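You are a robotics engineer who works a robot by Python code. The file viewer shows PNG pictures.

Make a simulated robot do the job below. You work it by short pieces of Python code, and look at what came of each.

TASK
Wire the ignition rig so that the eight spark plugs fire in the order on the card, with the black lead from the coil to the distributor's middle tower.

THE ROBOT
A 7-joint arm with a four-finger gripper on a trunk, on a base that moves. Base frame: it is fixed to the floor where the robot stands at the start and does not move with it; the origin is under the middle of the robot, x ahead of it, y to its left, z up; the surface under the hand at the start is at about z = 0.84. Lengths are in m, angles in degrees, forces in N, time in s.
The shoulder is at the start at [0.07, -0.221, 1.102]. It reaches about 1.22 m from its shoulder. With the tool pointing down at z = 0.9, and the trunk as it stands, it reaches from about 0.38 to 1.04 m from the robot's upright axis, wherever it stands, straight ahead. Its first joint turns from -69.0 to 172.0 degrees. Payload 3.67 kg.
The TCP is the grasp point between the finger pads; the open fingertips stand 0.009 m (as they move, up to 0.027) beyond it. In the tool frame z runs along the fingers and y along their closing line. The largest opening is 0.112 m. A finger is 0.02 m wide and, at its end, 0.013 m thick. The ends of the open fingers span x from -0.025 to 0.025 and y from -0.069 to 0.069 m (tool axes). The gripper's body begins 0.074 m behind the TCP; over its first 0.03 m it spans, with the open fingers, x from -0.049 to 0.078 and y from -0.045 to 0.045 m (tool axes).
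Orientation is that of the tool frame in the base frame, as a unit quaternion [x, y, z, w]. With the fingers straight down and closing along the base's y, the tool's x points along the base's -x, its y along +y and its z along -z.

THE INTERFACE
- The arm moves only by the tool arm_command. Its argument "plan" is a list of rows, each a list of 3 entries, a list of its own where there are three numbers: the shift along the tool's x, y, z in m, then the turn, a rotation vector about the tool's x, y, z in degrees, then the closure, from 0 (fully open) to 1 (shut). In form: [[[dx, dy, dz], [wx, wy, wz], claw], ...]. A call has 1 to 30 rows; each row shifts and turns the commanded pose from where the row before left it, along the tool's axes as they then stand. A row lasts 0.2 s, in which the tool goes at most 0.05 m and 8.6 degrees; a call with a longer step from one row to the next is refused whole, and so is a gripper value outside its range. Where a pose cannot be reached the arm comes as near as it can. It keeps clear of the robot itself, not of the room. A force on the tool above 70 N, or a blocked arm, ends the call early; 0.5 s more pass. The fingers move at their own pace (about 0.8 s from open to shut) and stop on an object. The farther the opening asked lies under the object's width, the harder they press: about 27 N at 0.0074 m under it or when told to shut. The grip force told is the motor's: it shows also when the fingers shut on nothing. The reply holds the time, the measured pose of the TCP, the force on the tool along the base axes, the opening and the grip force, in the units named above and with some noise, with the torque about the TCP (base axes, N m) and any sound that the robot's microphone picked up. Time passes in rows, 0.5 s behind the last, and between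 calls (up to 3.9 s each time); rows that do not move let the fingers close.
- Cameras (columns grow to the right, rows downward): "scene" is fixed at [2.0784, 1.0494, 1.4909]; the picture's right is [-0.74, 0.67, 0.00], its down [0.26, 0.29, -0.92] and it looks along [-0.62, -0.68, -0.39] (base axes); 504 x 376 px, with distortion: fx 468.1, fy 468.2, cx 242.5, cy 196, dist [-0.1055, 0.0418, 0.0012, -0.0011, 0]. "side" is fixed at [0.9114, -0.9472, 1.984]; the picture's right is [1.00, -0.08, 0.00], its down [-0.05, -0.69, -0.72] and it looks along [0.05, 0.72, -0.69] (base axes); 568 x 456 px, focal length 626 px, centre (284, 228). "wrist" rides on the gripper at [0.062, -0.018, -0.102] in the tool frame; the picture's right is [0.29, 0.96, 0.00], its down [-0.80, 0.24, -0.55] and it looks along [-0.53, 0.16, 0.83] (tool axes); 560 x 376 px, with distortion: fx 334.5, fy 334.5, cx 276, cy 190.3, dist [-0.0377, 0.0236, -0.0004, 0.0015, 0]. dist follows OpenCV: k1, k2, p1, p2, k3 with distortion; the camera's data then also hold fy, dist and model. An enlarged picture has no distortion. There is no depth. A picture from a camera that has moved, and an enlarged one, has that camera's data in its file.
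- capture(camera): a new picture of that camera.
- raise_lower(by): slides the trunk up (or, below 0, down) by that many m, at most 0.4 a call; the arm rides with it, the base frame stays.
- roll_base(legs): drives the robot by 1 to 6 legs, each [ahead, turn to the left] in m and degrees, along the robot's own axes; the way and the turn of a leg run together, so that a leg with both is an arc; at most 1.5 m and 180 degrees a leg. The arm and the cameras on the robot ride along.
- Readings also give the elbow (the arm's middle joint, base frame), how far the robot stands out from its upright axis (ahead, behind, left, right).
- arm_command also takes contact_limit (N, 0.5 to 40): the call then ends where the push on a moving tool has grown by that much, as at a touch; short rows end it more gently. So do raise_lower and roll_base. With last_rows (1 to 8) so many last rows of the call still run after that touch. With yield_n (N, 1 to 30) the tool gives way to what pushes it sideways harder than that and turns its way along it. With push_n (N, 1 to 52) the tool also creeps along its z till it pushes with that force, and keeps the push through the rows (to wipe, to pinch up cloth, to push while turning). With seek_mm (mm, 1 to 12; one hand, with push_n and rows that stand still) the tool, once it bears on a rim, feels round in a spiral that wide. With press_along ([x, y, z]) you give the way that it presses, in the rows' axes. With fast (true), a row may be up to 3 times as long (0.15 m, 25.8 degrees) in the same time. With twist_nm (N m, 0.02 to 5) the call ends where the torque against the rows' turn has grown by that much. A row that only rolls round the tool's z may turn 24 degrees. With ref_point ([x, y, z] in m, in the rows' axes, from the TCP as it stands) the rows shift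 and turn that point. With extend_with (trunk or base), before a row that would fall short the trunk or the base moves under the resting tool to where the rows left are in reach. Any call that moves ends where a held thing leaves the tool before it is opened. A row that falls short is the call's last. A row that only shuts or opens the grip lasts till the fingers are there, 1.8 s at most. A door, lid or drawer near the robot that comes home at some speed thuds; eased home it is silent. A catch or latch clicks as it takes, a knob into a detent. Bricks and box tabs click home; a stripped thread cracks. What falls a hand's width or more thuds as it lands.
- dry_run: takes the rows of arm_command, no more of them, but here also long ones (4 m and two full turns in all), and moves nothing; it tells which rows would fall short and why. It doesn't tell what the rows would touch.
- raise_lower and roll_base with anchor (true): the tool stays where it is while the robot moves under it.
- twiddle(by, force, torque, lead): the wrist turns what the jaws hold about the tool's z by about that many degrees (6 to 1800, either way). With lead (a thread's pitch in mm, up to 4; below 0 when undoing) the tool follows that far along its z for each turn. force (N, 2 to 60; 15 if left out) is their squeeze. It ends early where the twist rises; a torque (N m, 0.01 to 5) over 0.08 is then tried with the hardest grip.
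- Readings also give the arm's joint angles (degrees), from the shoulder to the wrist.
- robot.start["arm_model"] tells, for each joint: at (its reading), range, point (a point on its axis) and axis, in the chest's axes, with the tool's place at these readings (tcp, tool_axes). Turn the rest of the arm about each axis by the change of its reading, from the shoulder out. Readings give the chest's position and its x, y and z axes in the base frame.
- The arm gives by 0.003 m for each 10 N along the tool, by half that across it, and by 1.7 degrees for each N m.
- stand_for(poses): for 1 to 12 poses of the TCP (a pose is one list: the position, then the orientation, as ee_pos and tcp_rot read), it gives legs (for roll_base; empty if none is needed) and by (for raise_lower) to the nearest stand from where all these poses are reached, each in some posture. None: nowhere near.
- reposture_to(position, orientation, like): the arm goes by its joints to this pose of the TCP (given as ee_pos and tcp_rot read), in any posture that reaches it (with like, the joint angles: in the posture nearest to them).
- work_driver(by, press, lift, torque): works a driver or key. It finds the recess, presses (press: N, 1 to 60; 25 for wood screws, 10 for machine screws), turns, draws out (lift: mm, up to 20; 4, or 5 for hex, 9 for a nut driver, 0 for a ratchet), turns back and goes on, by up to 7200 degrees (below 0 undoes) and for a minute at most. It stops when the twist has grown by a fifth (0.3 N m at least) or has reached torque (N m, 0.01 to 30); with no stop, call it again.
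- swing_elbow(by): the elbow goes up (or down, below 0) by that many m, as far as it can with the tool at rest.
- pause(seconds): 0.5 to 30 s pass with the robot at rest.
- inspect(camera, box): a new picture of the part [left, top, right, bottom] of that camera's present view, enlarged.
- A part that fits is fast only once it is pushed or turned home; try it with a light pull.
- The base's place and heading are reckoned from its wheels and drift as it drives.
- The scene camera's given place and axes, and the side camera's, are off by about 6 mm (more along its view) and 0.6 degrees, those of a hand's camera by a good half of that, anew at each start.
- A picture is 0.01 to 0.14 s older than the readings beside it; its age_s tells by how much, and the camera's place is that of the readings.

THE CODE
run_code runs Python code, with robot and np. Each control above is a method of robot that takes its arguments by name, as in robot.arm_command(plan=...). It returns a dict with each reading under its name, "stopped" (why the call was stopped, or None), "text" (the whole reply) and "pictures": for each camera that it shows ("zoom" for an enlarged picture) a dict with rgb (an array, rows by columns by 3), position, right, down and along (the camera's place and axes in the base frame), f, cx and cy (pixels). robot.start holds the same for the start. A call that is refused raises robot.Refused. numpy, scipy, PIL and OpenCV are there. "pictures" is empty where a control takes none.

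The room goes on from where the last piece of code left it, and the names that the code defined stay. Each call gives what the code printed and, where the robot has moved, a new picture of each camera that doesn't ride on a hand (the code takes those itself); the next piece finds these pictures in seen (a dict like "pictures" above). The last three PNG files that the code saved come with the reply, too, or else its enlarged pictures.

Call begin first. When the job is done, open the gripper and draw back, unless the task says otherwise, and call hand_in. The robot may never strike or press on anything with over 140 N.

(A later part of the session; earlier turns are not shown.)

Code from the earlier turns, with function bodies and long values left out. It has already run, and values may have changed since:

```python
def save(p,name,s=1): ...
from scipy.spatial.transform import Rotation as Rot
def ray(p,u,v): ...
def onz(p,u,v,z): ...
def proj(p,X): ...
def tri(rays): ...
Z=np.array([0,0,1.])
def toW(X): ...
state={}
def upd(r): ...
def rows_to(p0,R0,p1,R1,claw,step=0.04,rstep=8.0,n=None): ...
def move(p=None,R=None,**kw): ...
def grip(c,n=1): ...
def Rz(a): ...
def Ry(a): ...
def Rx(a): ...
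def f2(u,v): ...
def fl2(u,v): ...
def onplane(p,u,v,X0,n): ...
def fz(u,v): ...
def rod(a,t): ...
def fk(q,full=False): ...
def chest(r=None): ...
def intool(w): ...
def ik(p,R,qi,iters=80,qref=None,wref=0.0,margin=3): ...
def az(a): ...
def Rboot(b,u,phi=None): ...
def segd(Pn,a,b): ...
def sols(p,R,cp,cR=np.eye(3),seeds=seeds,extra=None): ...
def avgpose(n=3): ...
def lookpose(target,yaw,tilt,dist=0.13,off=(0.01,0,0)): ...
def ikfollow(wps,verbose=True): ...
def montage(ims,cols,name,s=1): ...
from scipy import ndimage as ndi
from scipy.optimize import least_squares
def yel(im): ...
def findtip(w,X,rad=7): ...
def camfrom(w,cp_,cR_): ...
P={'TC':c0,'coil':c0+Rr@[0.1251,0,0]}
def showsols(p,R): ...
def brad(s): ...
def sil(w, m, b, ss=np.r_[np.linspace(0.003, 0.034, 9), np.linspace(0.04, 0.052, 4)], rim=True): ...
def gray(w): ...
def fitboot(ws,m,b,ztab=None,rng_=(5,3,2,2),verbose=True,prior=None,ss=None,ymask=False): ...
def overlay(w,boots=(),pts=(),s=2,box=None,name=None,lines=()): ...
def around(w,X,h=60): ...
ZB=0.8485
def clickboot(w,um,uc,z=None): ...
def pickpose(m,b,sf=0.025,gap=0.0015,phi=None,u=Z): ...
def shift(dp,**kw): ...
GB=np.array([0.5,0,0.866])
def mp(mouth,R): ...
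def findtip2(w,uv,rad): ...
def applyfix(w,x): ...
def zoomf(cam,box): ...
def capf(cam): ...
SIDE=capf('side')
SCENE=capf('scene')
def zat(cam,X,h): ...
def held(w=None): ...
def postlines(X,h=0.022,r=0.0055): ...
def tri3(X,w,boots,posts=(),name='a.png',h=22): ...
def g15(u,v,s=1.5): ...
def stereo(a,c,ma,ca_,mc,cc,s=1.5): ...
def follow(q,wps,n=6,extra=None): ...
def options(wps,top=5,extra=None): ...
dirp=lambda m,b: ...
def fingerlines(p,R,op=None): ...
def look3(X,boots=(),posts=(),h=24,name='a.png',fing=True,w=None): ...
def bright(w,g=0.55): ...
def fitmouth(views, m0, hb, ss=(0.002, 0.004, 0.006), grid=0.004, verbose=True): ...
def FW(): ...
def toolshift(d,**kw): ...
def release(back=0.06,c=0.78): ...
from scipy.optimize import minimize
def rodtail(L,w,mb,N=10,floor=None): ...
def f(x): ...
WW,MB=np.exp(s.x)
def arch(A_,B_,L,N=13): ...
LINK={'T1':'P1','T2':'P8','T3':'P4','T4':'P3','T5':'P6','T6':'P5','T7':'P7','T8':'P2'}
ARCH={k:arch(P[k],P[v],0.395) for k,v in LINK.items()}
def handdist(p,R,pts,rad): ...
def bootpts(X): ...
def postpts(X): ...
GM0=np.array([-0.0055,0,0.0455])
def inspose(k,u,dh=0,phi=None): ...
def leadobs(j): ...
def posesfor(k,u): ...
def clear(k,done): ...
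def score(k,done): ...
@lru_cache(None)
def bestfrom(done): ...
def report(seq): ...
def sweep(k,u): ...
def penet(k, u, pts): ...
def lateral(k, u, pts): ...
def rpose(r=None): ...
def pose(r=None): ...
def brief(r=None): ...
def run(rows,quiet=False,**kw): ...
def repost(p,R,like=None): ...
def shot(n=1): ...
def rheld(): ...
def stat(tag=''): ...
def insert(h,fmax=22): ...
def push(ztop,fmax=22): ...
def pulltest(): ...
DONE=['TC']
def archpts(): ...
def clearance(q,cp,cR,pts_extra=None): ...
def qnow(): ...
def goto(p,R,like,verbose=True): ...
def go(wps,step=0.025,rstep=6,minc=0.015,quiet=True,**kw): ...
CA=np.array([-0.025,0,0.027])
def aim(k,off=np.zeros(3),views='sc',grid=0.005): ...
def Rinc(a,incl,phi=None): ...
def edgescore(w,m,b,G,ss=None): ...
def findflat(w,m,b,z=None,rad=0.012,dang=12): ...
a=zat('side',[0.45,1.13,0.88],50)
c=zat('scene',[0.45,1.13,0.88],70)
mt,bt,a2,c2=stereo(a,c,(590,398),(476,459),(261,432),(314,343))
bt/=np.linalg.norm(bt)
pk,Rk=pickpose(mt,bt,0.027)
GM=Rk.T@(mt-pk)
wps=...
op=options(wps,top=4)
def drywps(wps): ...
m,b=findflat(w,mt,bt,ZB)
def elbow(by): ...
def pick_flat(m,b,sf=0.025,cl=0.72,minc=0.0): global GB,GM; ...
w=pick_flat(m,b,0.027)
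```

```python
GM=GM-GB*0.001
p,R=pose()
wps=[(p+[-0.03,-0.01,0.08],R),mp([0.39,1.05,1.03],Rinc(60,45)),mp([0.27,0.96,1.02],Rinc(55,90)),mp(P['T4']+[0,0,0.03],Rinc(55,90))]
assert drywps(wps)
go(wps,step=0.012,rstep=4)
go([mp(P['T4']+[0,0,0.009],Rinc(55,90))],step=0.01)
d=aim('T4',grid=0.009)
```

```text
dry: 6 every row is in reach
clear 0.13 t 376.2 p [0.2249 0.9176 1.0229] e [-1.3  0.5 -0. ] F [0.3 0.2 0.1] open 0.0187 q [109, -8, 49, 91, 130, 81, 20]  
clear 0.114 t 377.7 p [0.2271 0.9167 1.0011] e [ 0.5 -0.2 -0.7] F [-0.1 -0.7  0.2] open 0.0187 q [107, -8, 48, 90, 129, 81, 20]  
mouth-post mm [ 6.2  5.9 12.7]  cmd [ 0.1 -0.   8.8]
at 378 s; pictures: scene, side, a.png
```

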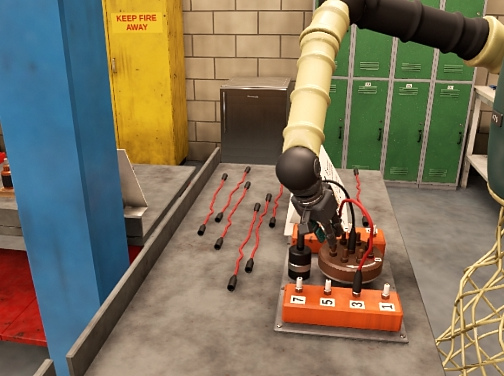

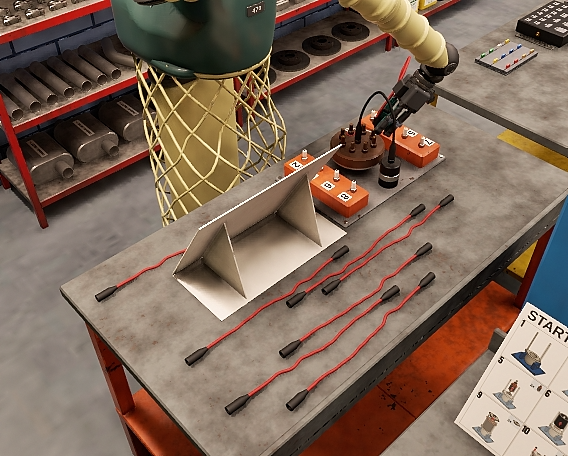

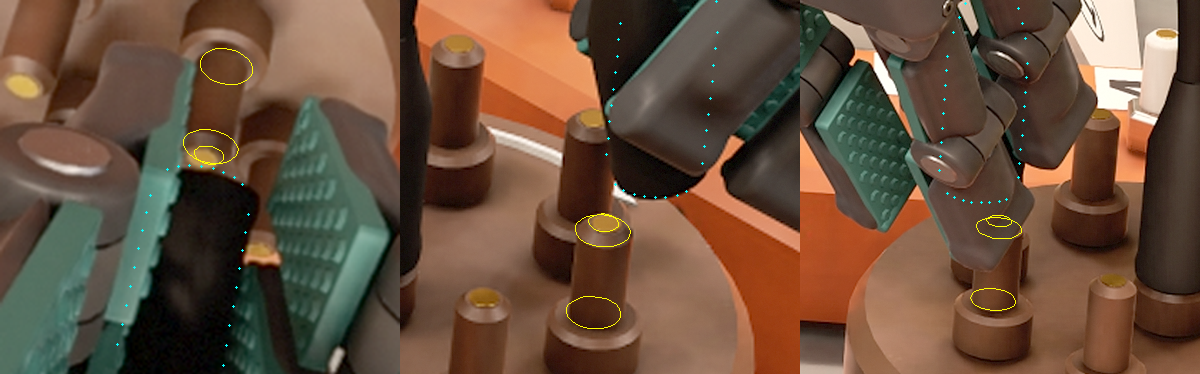

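```python
USED={'TC','coil','P3'}
def wristfix(w,manual=None,verbose=True,rad=8):
    d=np.zeros(3);obs={}
    for it,rd in enumerate((rad,4)):
        w2=dict(w);w2['position']=w['position']+d
        obs={}
        if manual is None:
            for k in P:
                if k in USED: continue
                if (P[k]-w2['position'])@w2['along']<0.05: continue
                uv=findtip(w2,P[k],rad=rd)
                if uv is not None: obs[k]=uv
        else: obs=manual
        if not obs: print('no tips');return None
        def res(x):
            w3=dict(w);w3['position']=w['position']+x;return np.r_[np.concatenate([(proj(w3,P[k])[0]-uv)/0.6 for k,uv in obs.items()]),x/0.006]
        s=least_squares(res,d,loss='soft_l1',x_scale=0.001);d=s.x
    if verbose: print('wrist fix mm',(d*1000).round(1),{k:(s.fun[2*i:2*i+2]*0.6).round(1).tolist() for i,k in enumerate(obs)})
    return d
def refineGM(w):
    hm,hb=held(w);y=w['tR'][:,1];g=gray(w)
    pts,nr=sil(w,hm,hb,ss=np.array([0.003,0.006,0.009,0.012,0.015]));keep=((pts-hm)@y>-0.003);pts=pts[keep];nr=nr[keep]
    u0=proj(w,pts);n2=proj(w,pts+nr*0.0005)-u0;n2/=np.linalg.norm(n2,axis=1)[:,None]
    G=np.array([hb*s+y*t for s in np.arange(-0.005,0.005,0.0002) for t in np.arange(-0.002,0.002,0.0002)]);du=proj(w,hm+G)-proj(w,hm)
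    f=lambda u:ndi.map_coordinates(g,[(u[None,:,1]+du[:,None,1]),(u[None,:,0]+du[:,None,0])],order=1,mode='nearest')
    sc=(f(u0+1.0*n2)-f(u0-1.0*n2)).mean(1);e=G[sc.argmax()];print('in-hand shift along, side mm',round(e@hb*1000,1),round(e@y*1000,1),'score',sc.max().round(2));return e
def aim2(k,views='s',manual=None,span=0.012,ref=True):
    w=shot();X=P[k]+[0,0,0.008];a=zat('side',X,20);c=zat('scene',X,25)
    dw=wristfix(w,manual)
    if dw is None: dw=np.zeros(3)
    hm,hb=held(w);e=refineGM(w) if ref else np.zeros(3);M0=hm+e+dw
    los=hm-w['position'];los/=np.linalg.norm(los);e1=w['tR'][:,1];e2=np.cross(los,e1)
    C=np.array([[s,t,u] for s in np.arange(-span,span+1e-9,0.0005) for t in np.arange(-0.002,0.0021,0.0005) for u in np.arange(-0.003,0.0031,0.0005)])
    G=C@np.array([los,e1,e2]);sc=-0.004*((C[:,1]/0.001)**2+(C[:,2]/0.0015)**2+(C[:,0]/0.008)**2)
    for v,n in((a,'s'),(c,'c')):
        if n in views: sc=sc+edgescore(v,M0,hb,G,ss=np.array([0.002,0.004,0.006]))
    j=sc.argmax();mm=M0+G[j]
    print('wrist-only mm',((M0-P[k])*1000).round(1),'| joint',((mm-P[k])*1000).round(1),'adj',(C[j]*1000).round(1),'score',sc[j].round(2))
    w2=dict(w);w2['position']=w['position']+dw;L=postlines(P[k]);u,v=proj(w2,X)[0]
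    montage([overlay(bright(w2,0.65),[(M0,hb)],pts=[P[j] for j in P if j not in USED and j!=k and (P[j]-w['position'])@w['along']>0.05],box=[u-100,v-100,u+100,v+88],s=2,lines=L)[:374,:400],overlay(bright(a,0.65),[(mm,hb)],s=1,lines=L)[41:415,84:484],overlay(bright(c,0.65),[(mm,hb)],s=1,lines=L)[:374,52:452]],3,'a.png')
    state['aim']=(w,a,c,dw,M0);return mm-P[k]
d=aim2('T4')
```

```text
wrist fix mm [ 1.  -0.3 -0.7] {'T2': [-0.1, -0.2], 'T3': [0.2, 0.1], 'T4': [0.1, -0.1], 'T5': [-0.3, 0.2]}
in-hand shift along, side mm -0.4 0.4 score 0.75
wrist-only mm [ 1.5 -0.5  8.5] | joint [ 6.7  6.2 12.6] adj [-9.5  1.5 -1. ] score 0.39
at 379 s; pictures: scene, side, a.png
```

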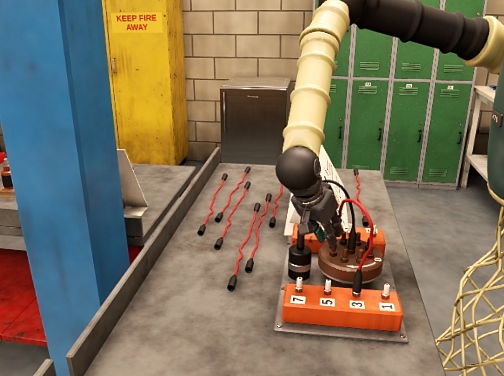

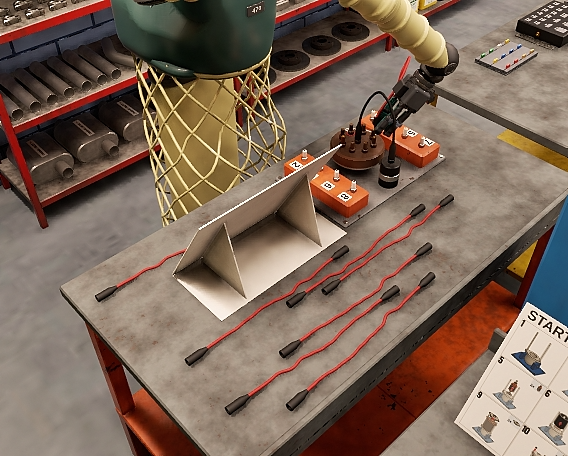

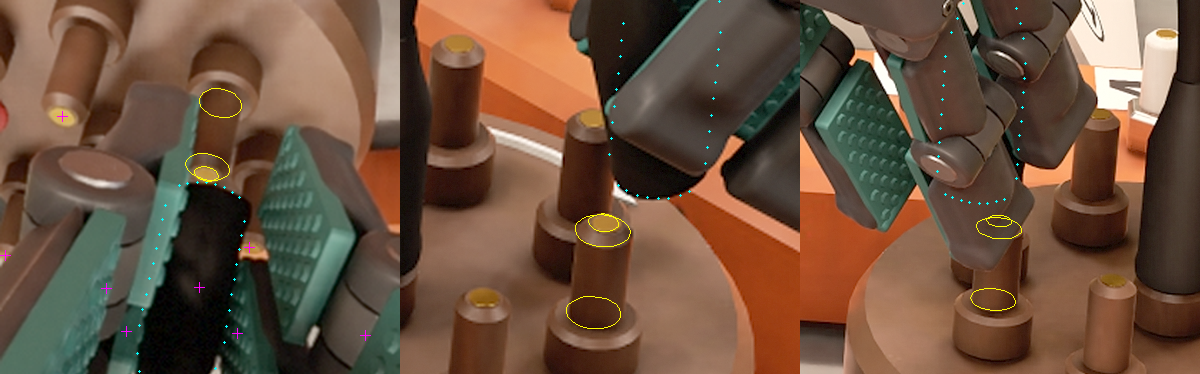

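```python
X=P['T4']+[0,0.02,0.07];a=zat('side',X,45);c=zat('scene',X,70)
save(bright(a,0.7),'a.png',1.7);save(bright(c,0.7),'b.png',1.7);save(bright(state['w'],0.6),'c.png',1.5)
```

```text
at 379 s; pictures: a.png, b.png, c.png
```

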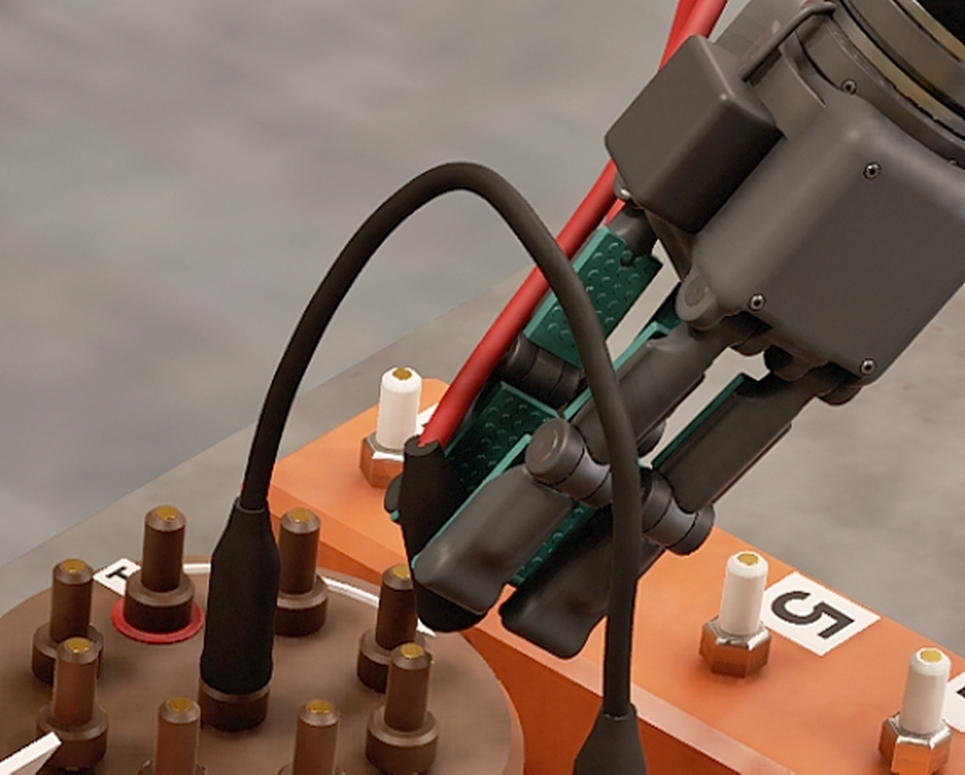

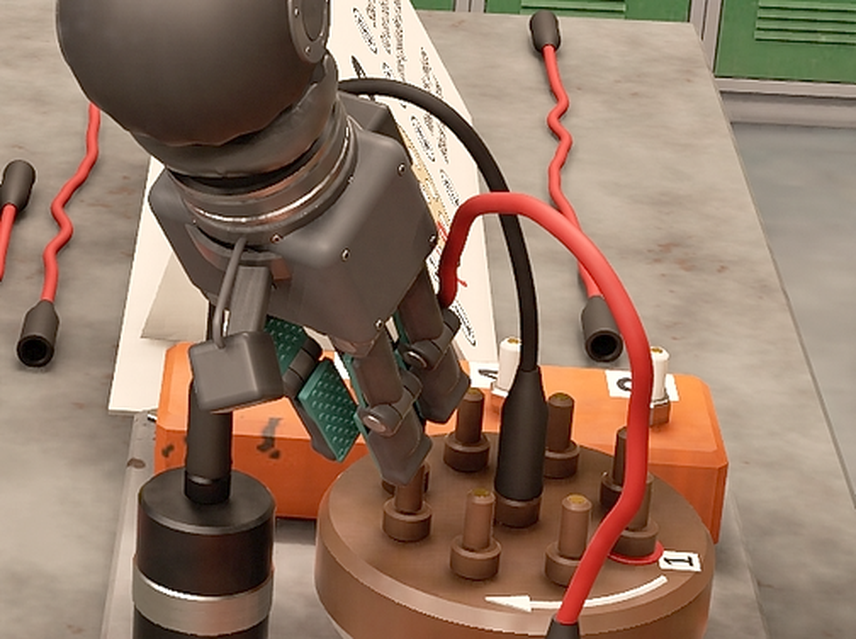

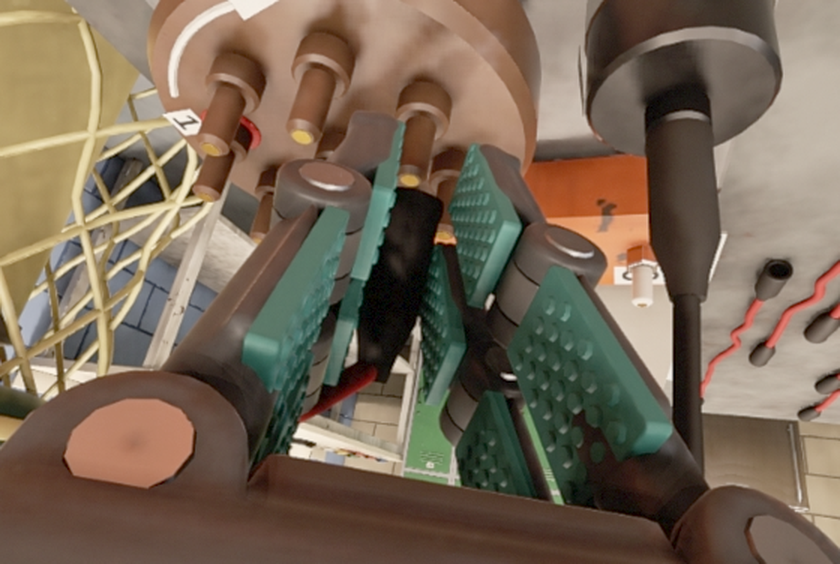

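```python
shift([-d[0],-d[1],-0.007],quiet=True,step=0.005)
d2=aim2('T4',span=0.014)
```

```text
wrist fix mm [ 1.2 -0.9 -0.3] {'T2': [-0.0, -0.1], 'T3': [0.0, 0.1]}
in-hand shift along, side mm -0.4 0.4 score 0.5
wrist-only mm [-5.1 -7.6  1.4] | joint [-1.8  0.6  4.5] adj [-9. -1. -2.] score 0.27
at 380 s; pictures: scene, side, a.png
```

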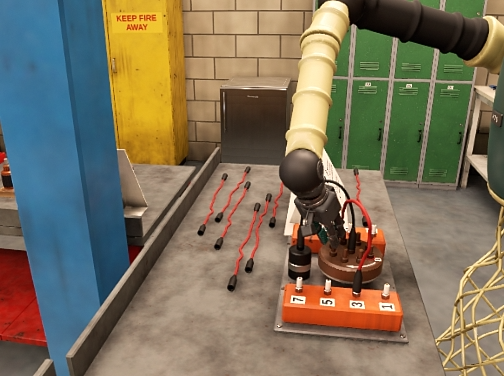

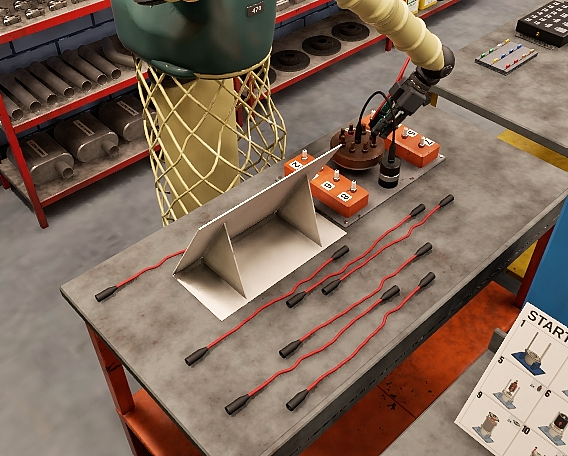

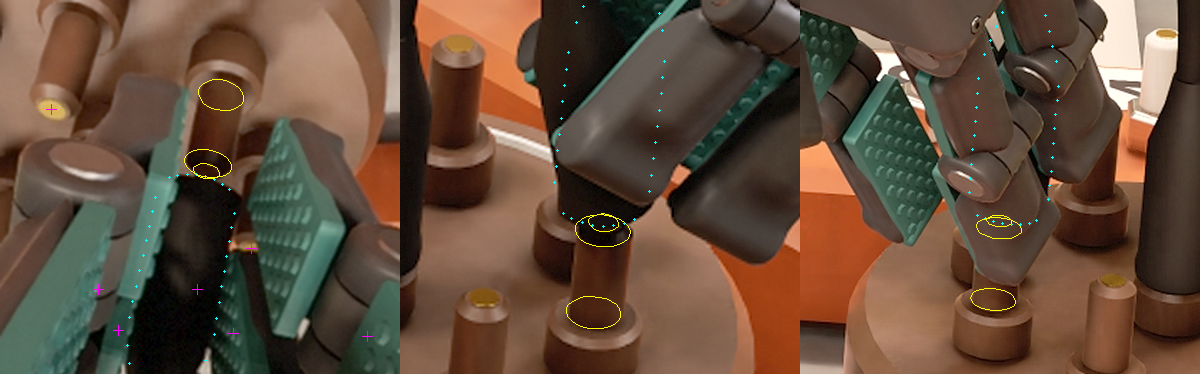

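```python
shift([0.001,-0.0004,0],quiet=True)
r=shift([0,0,-0.0095],step=0.0015,contact_limit=4,quiet=True);stat('down')
for i in range(4):
    r=shift(az(55)*0.0018+[0,0,-0.001],step=0.001,quiet=True);stat(i)
    if np.linalg.norm(FW())>9: break
w,a,c=look3(P['T4']+[0,0,0.005],[],[P['T4']],fing=False,h=20)
montage([overlay(bright(a,0.6),s=1)[41:415,84:484],overlay(bright(w,0.6),box=[180,70,380,258],s=2)[:374]],2,'a.png',1.2)
```

```text
down mouth [0.2048 0.8874 0.9509] F [-1.3  0.5  0.5] open 0.0187  
0 mouth [0.2053 0.8875 0.9506] F [-2.7 -3.6  1. ] open 0.0187  
1 mouth [0.2048 0.8871 0.9496] F [-3.5 -6.3  3.7] open 0.0187  
2 mouth [0.2056 0.8874 0.95  ] F [ -5.  -10.7   5.2] open 0.0187
at 385 s; pictures: scene, side, a.png
```

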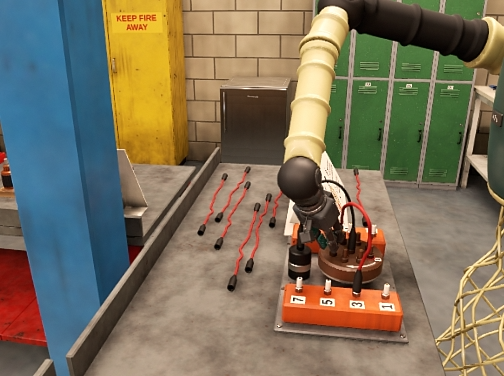

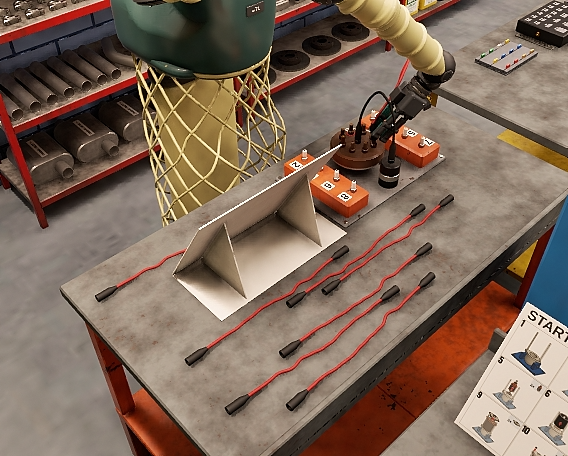

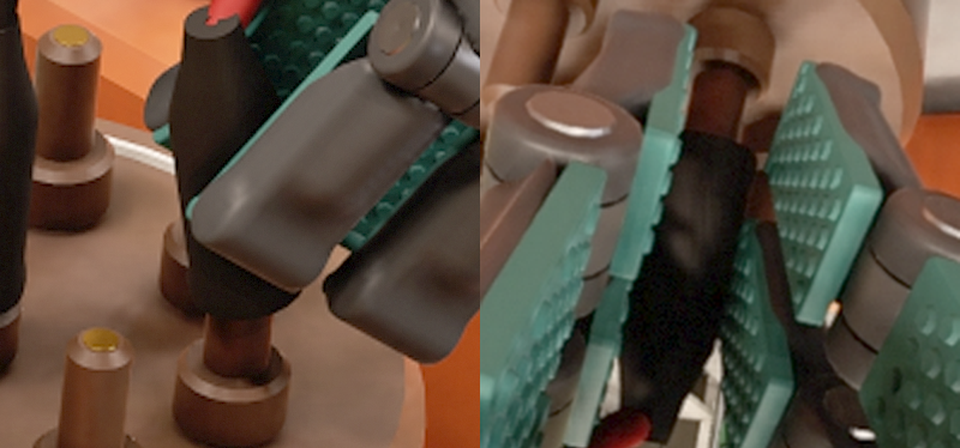

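```python
shift(-az(55)*0.0054+[0,0,0.002],step=0.002,quiet=True);stat()
w=shot();X=P['T4']+[0,0,0.02];a=zat('side',X,20)
hm,hb=held(w);R=w['tR'];dw=np.array([0.001,-0.0006,-0.0005])
los=hm-w['position'];los/=np.linalg.norm(los)
best=[]
o=np.arange(-0.004,0.0041,0.0005);G=np.array([az(55)*s+Z*t for s in o for t in o])
for ang in np.arange(0,22,1.):
    bb=Rot.from_rotvec(R[:,1]*np.radians(ang)).apply(hb);m0=hm+dw-0.009*los
    sc=edgescore(a,m0,bb,G);best.append((sc.max(),ang,m0+G[sc.argmax()],bb))
print([(round(s,2),a_) for s,a_,_,_ in best]);s,ang,mm,bb=max(best,key=lambda x:x[0]);print(ang,mm-P['T4'],bb)
GMn=R.T@(mm-dw-w['tp']);GBn=R.T@bb;print(GMn,GBn,'corner B below mouth',(np.array([0.025,0,0.027])-GMn)@GBn)
overlay(bright(a,0.6),[(mm,bb)],name='a.png',s=1.2)
```

```text
mouth [0.2045 0.8887 0.9505] F [ 0.2 -1.   0.4] open 0.0187  
[(np.float64(0.18), np.float64(0.0)), (np.float64(0.17), np.float64(1.0)), (np.float64(0.16), np.float64(2.0)), (np.float64(0.15), np.float64(3.0)), (np.float64(0.16), np.float64(4.0)), (np.float64(0.17), np.float64(5.0)), (np.float64(0.16), np.float64(6.0)), (np.float64(0.17), np.float64(7.0)), (np.float64(0.18), np.float64(8.0)), (np.float64(0.19), np.float64(9.0)), (np.float64(0.22), np.float64(10.0)), (np.float64(0.25), np.float64(11.0)), (np.float64(0.28), np.float64(12.0)), (np.float64(0.28), np.float64(13.0)), (np.float64(0.25), np.float64(14.0)), (np.float64(0.2), np.float64(15.0)), (np.float64(0.2), np.float64(16.0)), (np.float64(0.18), np.float64(17.0)), (np.float64(0.16), np.float64(18.0)), (np.float64(0.15), np.float64(19.0)), (np.float64(0.15), np.float64(20.0)), (np.float64(0.15), np.float64(21.0))]
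13.0 [ 0.0006  0.0018 -0.0069] [ 0.1293  0.1856 -0.9741]
[ 0.0036 -0.001   0.0354] [ 0.7431 -0.      0.6691] corner B below mouth 0.01025066410208924
at 386 s; pictures: scene, side, a.png
```

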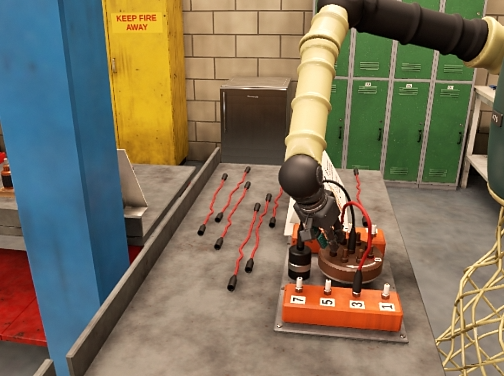

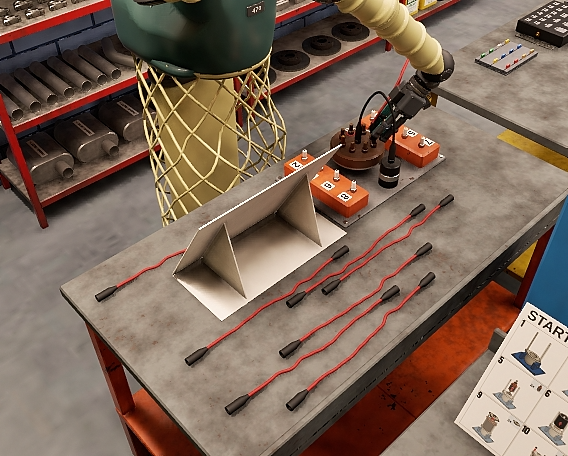

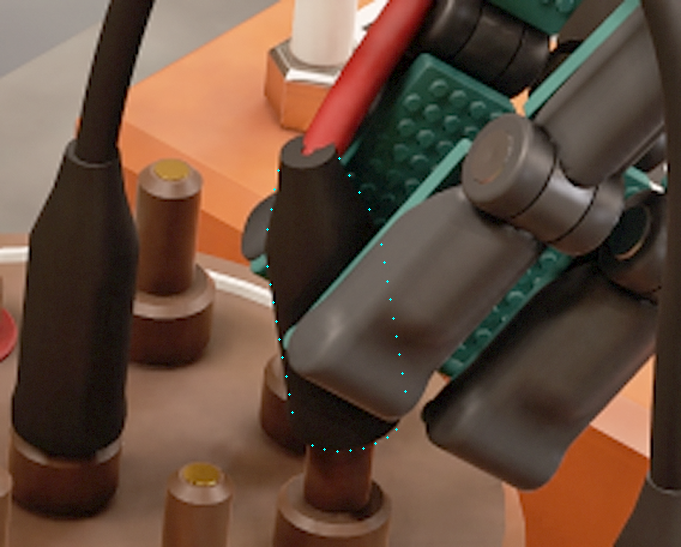

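```python
GM=GMn.copy();GM[1]=0;GB=GBn.copy()
def turn_about(pt_tool,Rn,step=2.0,**kw):
    p,R=pose();c_=p+R@pt_tool;rv=Rot.from_matrix(R.T@Rn).as_rotvec();n=max(1,int(np.ceil(np.degrees(np.linalg.norm(rv))/step)));rows=[]
    for i in range(1,n+1):
        R1=pose()[1]@Rot.from_rotvec(rv*i/n).as_matrix();p1=c_-R1@pt_tool;rows+=rows_to(p,R,p1,R1,state['claw'],n=1);p,R=p1,R1
    return run(rows,**kw)
p,R=pose();Rn=R@Rot.from_rotvec([0,-np.radians(12),0]).as_matrix();print(Rn@GB)
turn_about(GM-0.003*GB,Rn,contact_limit=6);stat()
ok=push(held()[0][2]+0.007)
w,a,c=look3(P['T4']+[0,0,-0.005],[],[],fing=False,h=20)
montage([overlay(bright(a,0.6),s=1)[41:415,84:484],overlay(bright(c,0.6),s=1)[:374,52:452],overlay(bright(w,0.6),box=[180,50,380,238],s=2)[:374]],3,'a.png')
```

```text
[ 0.01    0.0159 -0.9998]
t 388.2 p [0.2255 0.9152 0.9797] e [1.5 0.6 0.2] F [ 0.1 -0.6 -0.1] open 0.0187 q [102, -12, 46, 82, 132, 92, 17]  
 mouth [0.212  0.896  0.9529] F [ 0.1 -0.6 -0.1] open 0.0187  
heard snap
8:-0,-0,-0 9:-0,1,2 10:1,0,4 12:-1,-1,4 15:-1,-1,3 15:-1,-1,3 17:-0,0,5 18:-1,-1,10 19:-2,-1,12 21:-1,-2,10 24:-1,-4,10 SNAP
at 396 s; pictures: scene, side, a.png
```

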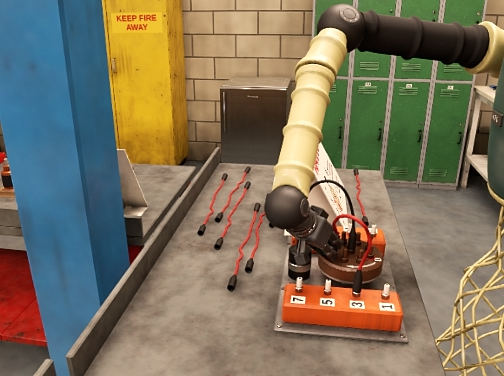

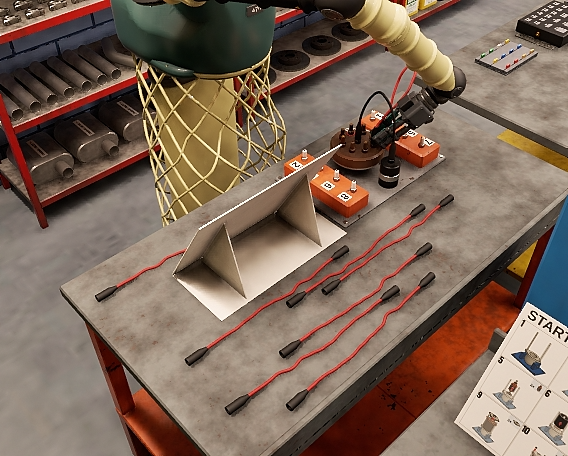

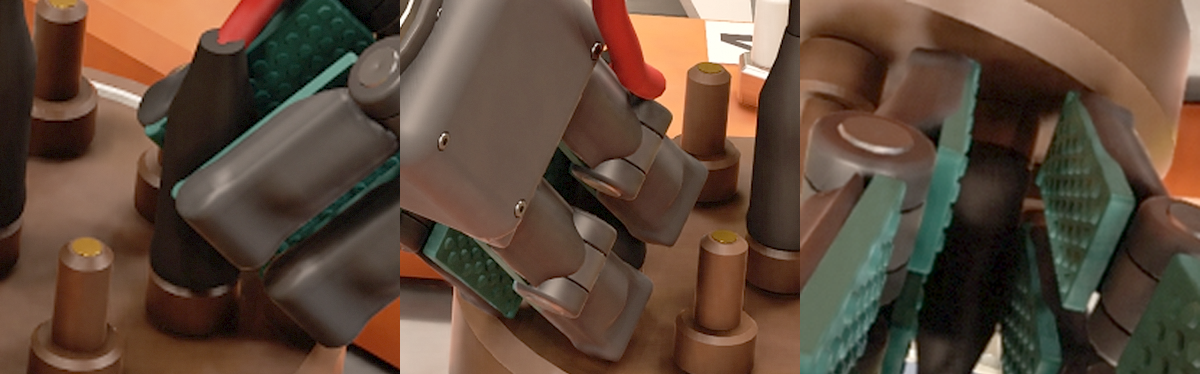

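```python
print(pulltest())
release(0.07)
go([(pose()[0]+[0.05,0.02,0.03],pose()[1])],step=0.012,contact_limit=4)
go([(pose()[0]+[0.02,0.0,0.2],Rinc(55,55))],step=0.02)
USED|={'T4'};DONE.append('T4')
def rigviews():
    a=zat('side',[0.2,0.88,1.02],85);c=zat('scene',[0.2,0.88,1.02],105);L=[ARCH[k] for k in DONE[-1:]]
    overlay(a,lines=L,name='a.png',s=1.5);overlay(c,lines=L,name='b.png',s=1.5);return a,c
a,c=rigviews()
```

```text
pull [(0.1, 3.4), (0.1, -2.9)]
True
open mouth [0.2116 0.8963 0.9367] F [-0.  -0.6  0. ] open 0.0245  
back mouth [0.2415 0.9386 0.9836] F [-0.1 -0.3 -0.3] open 0.0245  
t 405.3 p [0.2975 0.9746 1.0369] e [-0.   0.5 -0.3] F [-1.9 -0.6 -2.1] open 0.0251 q [102, -18, 47, 66, 134, 102, 10]  stopped in row 6: the force on the tool changed by as much as was asked; the commanded pose now lies on the row's line, as far along as the tool got
t 406.8 p [0.2954 0.9704 1.0857] e [0. 0. 0.] F [1.2 0.6 0.1] open 0.027 q [112, -10, 52, 82, 128, 84, 17] pop stopped in row 6: the force on the tool passed its limit at 74 N (the readings are from after the stop); the commanded pose is now the measured one
at 407 s; hardest force stop 74 N; pictures: scene, side, a.png, b.png
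```

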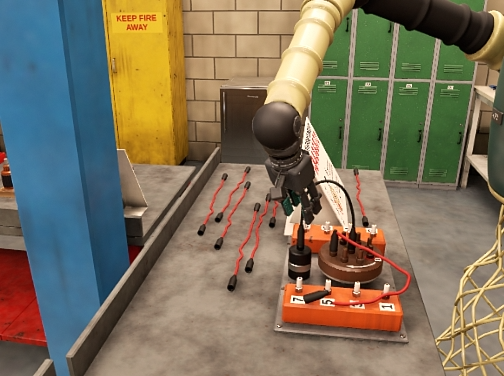

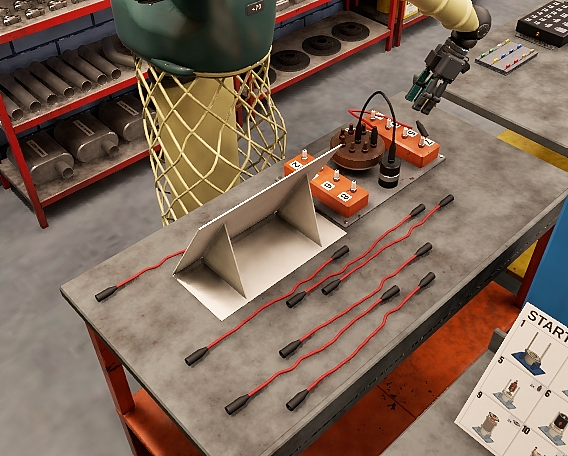

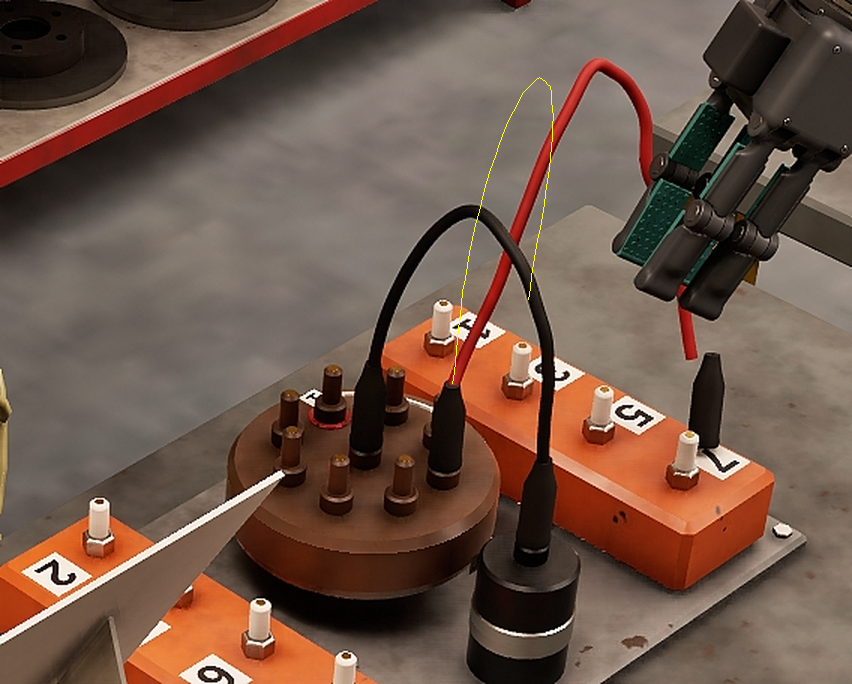

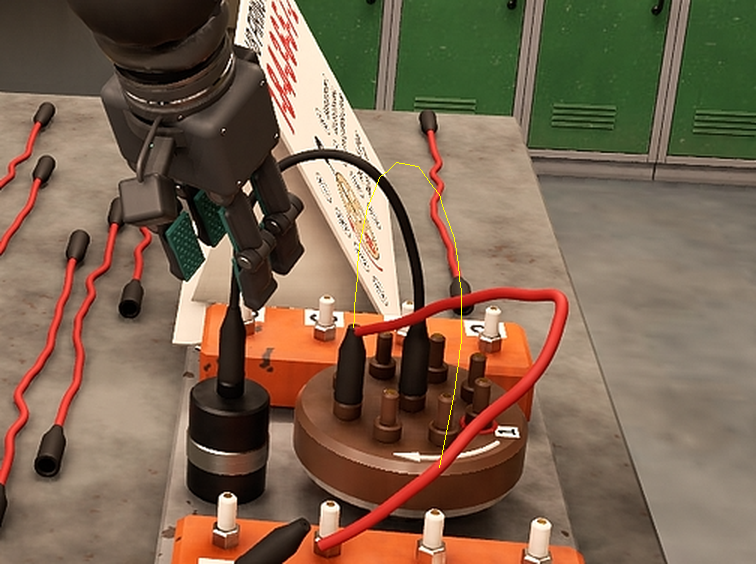

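```python
USED-={'P3'};DONE.remove('T4')
upd(robot.pause(seconds=4));brief()
a=zat('side',[0.2,0.97,0.96],75);c=zat('scene',[0.2,0.97,0.96],105);save(a,'a.png',1.7);save(c,'b.png',1.7)
w=shot();save(w,'c.png',1.5)
```

```text
t 411.7 p [0.2925 0.9697 1.0864] e [-2.8 -0.7  0.7] F [-0.2 -0.5 -0.2] open 0.027 q [112, -10, 52, 82, 128, 84, 17]
at 412 s; pictures: scene, side, a.png, b.png, c.png
```

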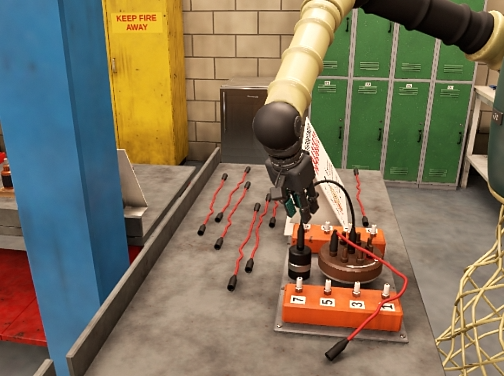

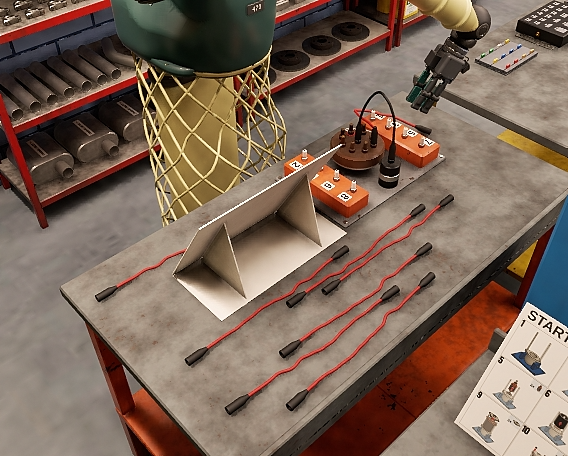

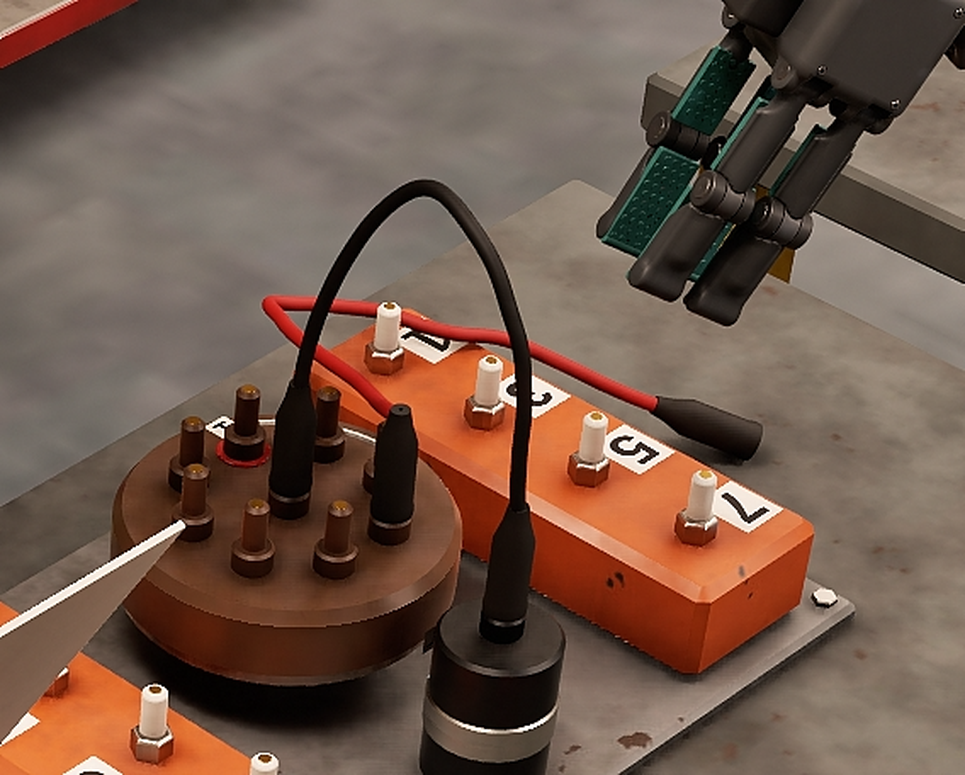

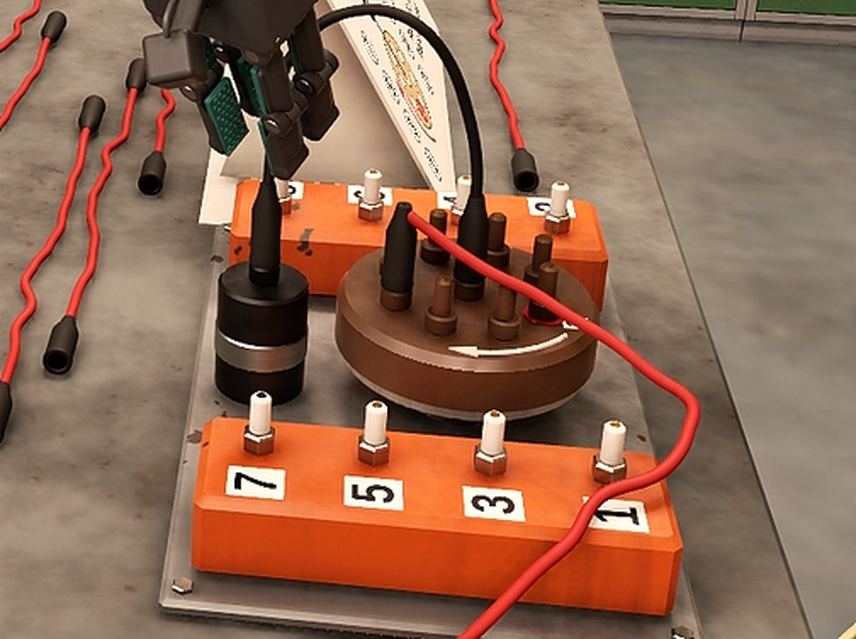

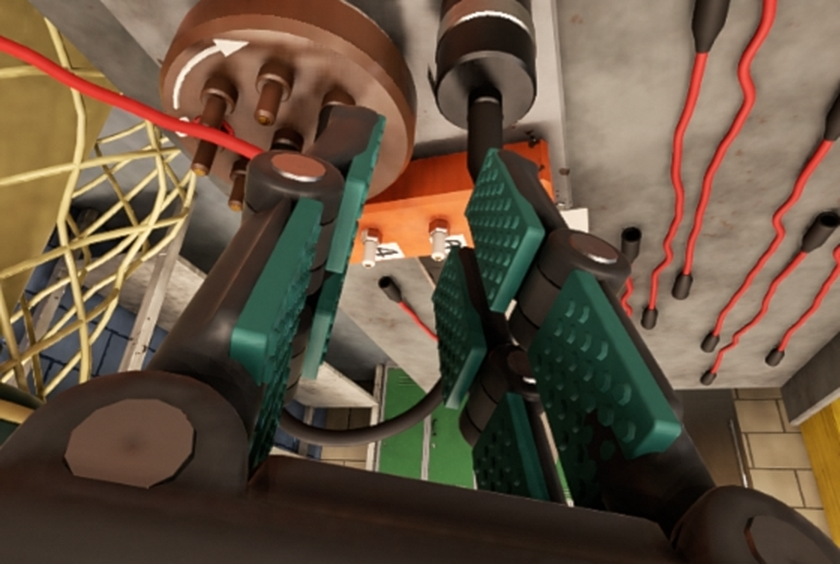

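```python
def rod3(a,b,L,ca,cb,side,N=13):
    l=L/N;d=(b-a)*[1,1,0];d/=np.linalg.norm(d);n=np.cross(Z,d)
    t=np.linspace(0.2,2.9,N);T0_=np.outer(np.sin(t),d)+np.outer(np.cos(t),Z*0.95+n*side*0.3)
    def unit(x): T=x.reshape(N,3);return T/np.linalg.norm(T,axis=1)[:,None]
    def E(x):
        T=unit(x);TT=T
        if ca: TT=np.vstack([Z,TT])
        if cb: TT=np.vstack([TT,-Z])
        an=2*np.arcsin(np.clip(np.linalg.norm(np.diff(TT,axis=0),axis=1)/2,0,1));X=np.cumsum(T*l,0)
        return 0.5*np.sum(an**2)/l+WW*l*X[:,2].sum()+2e5*np.sum((a+X[-1]-b)**2)+np.sum((np.linalg.norm(x.reshape(N,3),axis=1)-1)**2)+1e5*np.sum(np.minimum(a[2]+X[:,2]-0.91,0)**2)
    s=minimize(E,T0_.ravel(),method='BFGS');X=a+np.vstack([np.zeros(3),np.cumsum(unit(s.x)*l,0)]);return X,(X-a)@n
up=np.array([0,0,0.033])
X,lat=rod3(P['P3']+up,P['T4']+up,0.395,True,False,1);print('P3 clamped,T4 pinned: lateral',lat.round(3),'z',X[:,2].round(2))
for k in ('T5','T6','T7'):
    X,lat=rod3(P[k]+up,P[LINK[k]]+up,0.395,True,False,1);print(k,'clamped: lateral',lat.round(3),'z',X[:,2].round(2))
X,lat=rod3(P['T5']+up,P['P6']+up,0.395,True,True,1);print('both clamped',lat.round(3))
a=zat('side',[0.17,1.17,0.87],45);c=zat('scene',[0.17,1.17,0.87],60);save(a,'a.png',1.5);save(c,'b.png',1.5)
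```

```text
P3 clamped,T4 pinned: lateral [ 0.    -0.014 -0.037 -0.066 -0.096 -0.121 -0.138 -0.142 -0.132 -0.112 -0.085 -0.056 -0.028 -0.   ] z [0.97 0.99 1.01 1.02 1.02 1.01 1.   0.98 0.97 0.96 0.96 0.97 0.98 0.99]
T5 clamped: lateral [ 0.     0.014  0.038  0.067  0.096  0.121  0.138  0.142  0.133  0.113  0.087  0.058  0.029 -0.   ] z [0.99 1.02 1.04 1.05 1.04 1.03 1.01 0.99 0.97 0.96 0.95 0.95 0.96 0.97]
T6 clamped: lateral [0.    0.013 0.035 0.062 0.089 0.111 0.125 0.13  0.123 0.108 0.085 0.058 0.029 0.   ] z [0.99 1.02 1.04 1.05 1.05 1.04 1.03 1.01 0.99 0.98 0.97 0.96 0.96 0.97]
T7 clamped: lateral [ 0.     0.012  0.032  0.056  0.08   0.099  0.112  0.116  0.111  0.098  0.078  0.054  0.027 -0.   ] z [0.99 1.02 1.04 1.05 1.05 1.05 1.03 1.02 1.   0.99 0.98 0.97 0.97 0.97]
both clamped [ 0.  0.  0.  0.  0.  0.  0.  0.  0.  0.  0.  0.  0. -0.]
at 412 s; pictures: a.png, b.png
```

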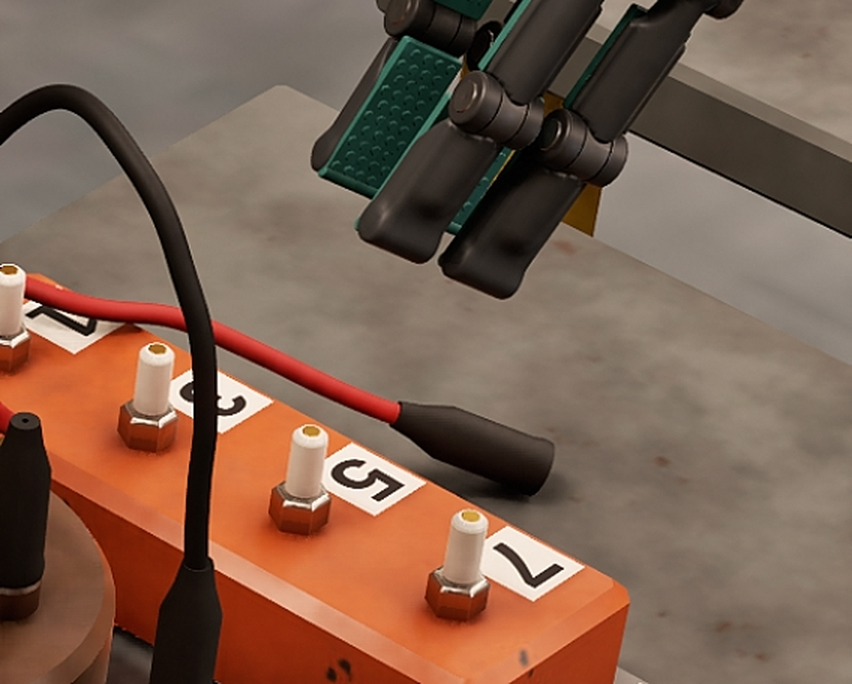

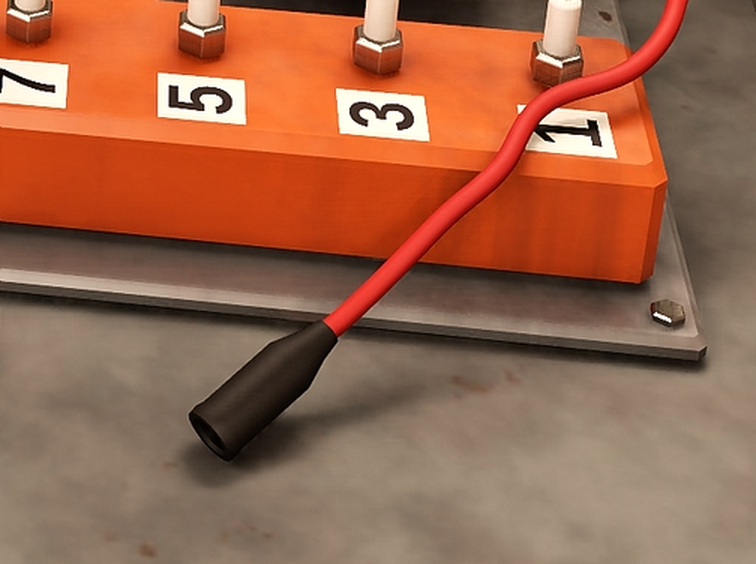

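```python
class Stop(Exception): pass
def go(wps,step=0.025,rstep=6,minc=0.015,quiet=True,allow=False,**kw):
    for p,R in wps:
        f=follow(qnow(),[(p,R)])
        if f is not None and f[0]<minc: raise RuntimeError(f'clearance {f[0]:.3f}')
        r=move(p,R,step=step,rstep=rstep,quiet=True,**kw)
        if r['stopped']:
            if allow: return r
            raise Stop(r['stopped'])
        if not quiet: brief()
    print('clear',round(clearance(qnow(),*chest()),3),end=' ');brief();return r
def release(back=0.06,c=0.78):
    grip(c,2);stat('open')
    r=toolshift([0,0,-back],step=0.005,contact_limit=2.5,quiet=True);stat('back')
    if r['stopped']: raise Stop(r['stopped'])
go([(pose()[0]+[0.03,0.0,0.22],Rinc(55,55))],step=0.02,contact_limit=4)
PHI=30.;GM=GM0.copy();GB=np.array([0.5,0,0.866])
m=np.array([0.450,0.951,ZB]);b=az(89);pk,Rk=pickpose(m,b)
tau=15;T=az(tau)
wps=[(pk+[0,0,0.2],Rk),(pk,Rk),(pk+[0,-0.12,0.25],Rk),(pk+[0,-0.2,0.45],Rk),mp([0.45,0.85,1.27],Rinc(130,90)),mp(P['P6']+0.22*T+[0,0,0.3],Rinc(tau+180,90)),mp(P['P6']+0.2*T+[0,0,0.19],Rinc(tau+180,90)),inspose('P6',tau+180)]
op=options(wps,3)
```

```text
clear 0.333 t 421.8 p [0.3216 0.9698 1.3071] e [-3.  -0.5  1.1] F [-0.2  0.5  0.3] open 0.0241 q [126, 6, 65, 93, 126, 72, 17]  
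0.028 3 [116.   4.  23.  89.  65. -42.  40.] -> [125. -20.   9. 135.   0.  42.   7.]
0.024 3 [112.  10.  31.  89.  54. -35.  46.] -> [125. -20.   9. 135.   0.  42.   7.]
0.016 3 [110.  14.  37.  89.  43. -31.  53.] -> [125. -20.   9. 135.   0.  42.   7.]
at 422 s; pictures: scene, side
```

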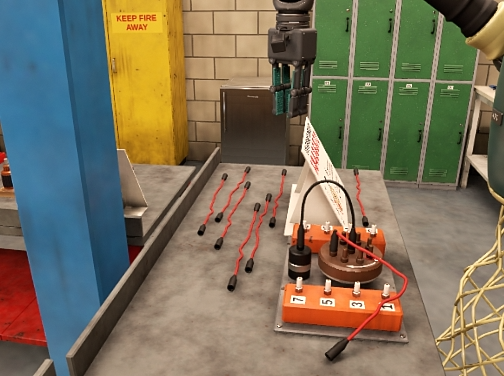

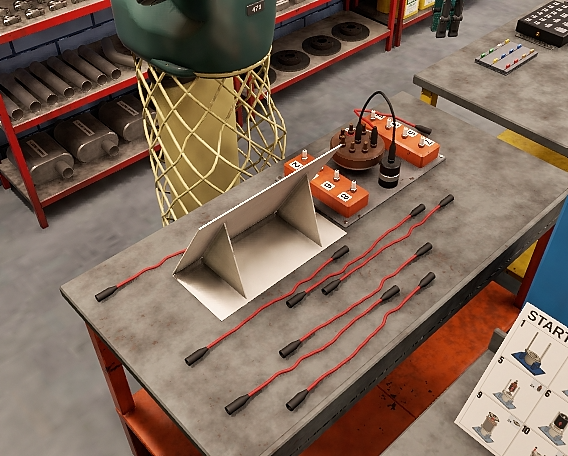

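```python
c1,e=tri([ray(SIDE,341.5,146),ray(SCENE,302,150)]);c2,e2=tri([ray(SIDE,199,229),ray(SCENE,307,117)]);print(c1,e,c2,e2)
print(onz(SIDE,346.5,233,0.842),onz(SIDE,221,320,0.842),onz(SIDE,174,275,0.845),onz(SIDE,321,246,0.845),onz(SIDE,245,298,0.845))
def bestposture(p,R,like,n=5):
    cp,cR=chest();out=[]
    for d3 in np.arange(-60,61,10):
        q,ok=ik(cR.T@(np.array(p)-cp),cR.T@R,np.array(like,float)+[0,0,d3,0,0,0,0],margin=6)
        if ok: out.append((clearance(q,cp,cR),q))
    out.sort(key=lambda x:-x[0])
    for c_,q in out[:n]: print(round(c_,3),q.round(0))
    return out
bp=bestposture(pk,Rk,[100,4,23,80,65,-42,40])
```

```text
[0.3034 0.6391 1.1078] [0.003164538425140337, 0.003164538425140529] [0.2933 0.2161 1.1054] [0.0007692302129292411, 0.0007692302129292189]
[0.3438 0.6396 0.842 ] [0.3356 0.2145 0.842 ] [0.1478 0.2191 0.845 ] [0.3322 0.5538 0.845 ] [0.3266 0.2968 0.845 ]
0.04 [ 99.  -8.   8.  76.  83. -53.  28.]
0.037 [ 99.  -6.  11.  76.  80. -50.  28.]
0.035 [ 98.  -4.  14.  76.  76. -48.  29.]
0.033 [ 98.  -2.  17.  76.  73. -46.  30.]
0.031 [ 97.  -0.  19.  76.  70. -44.  30.]
at 422 s; pictures: none, as the robot has not moved
```

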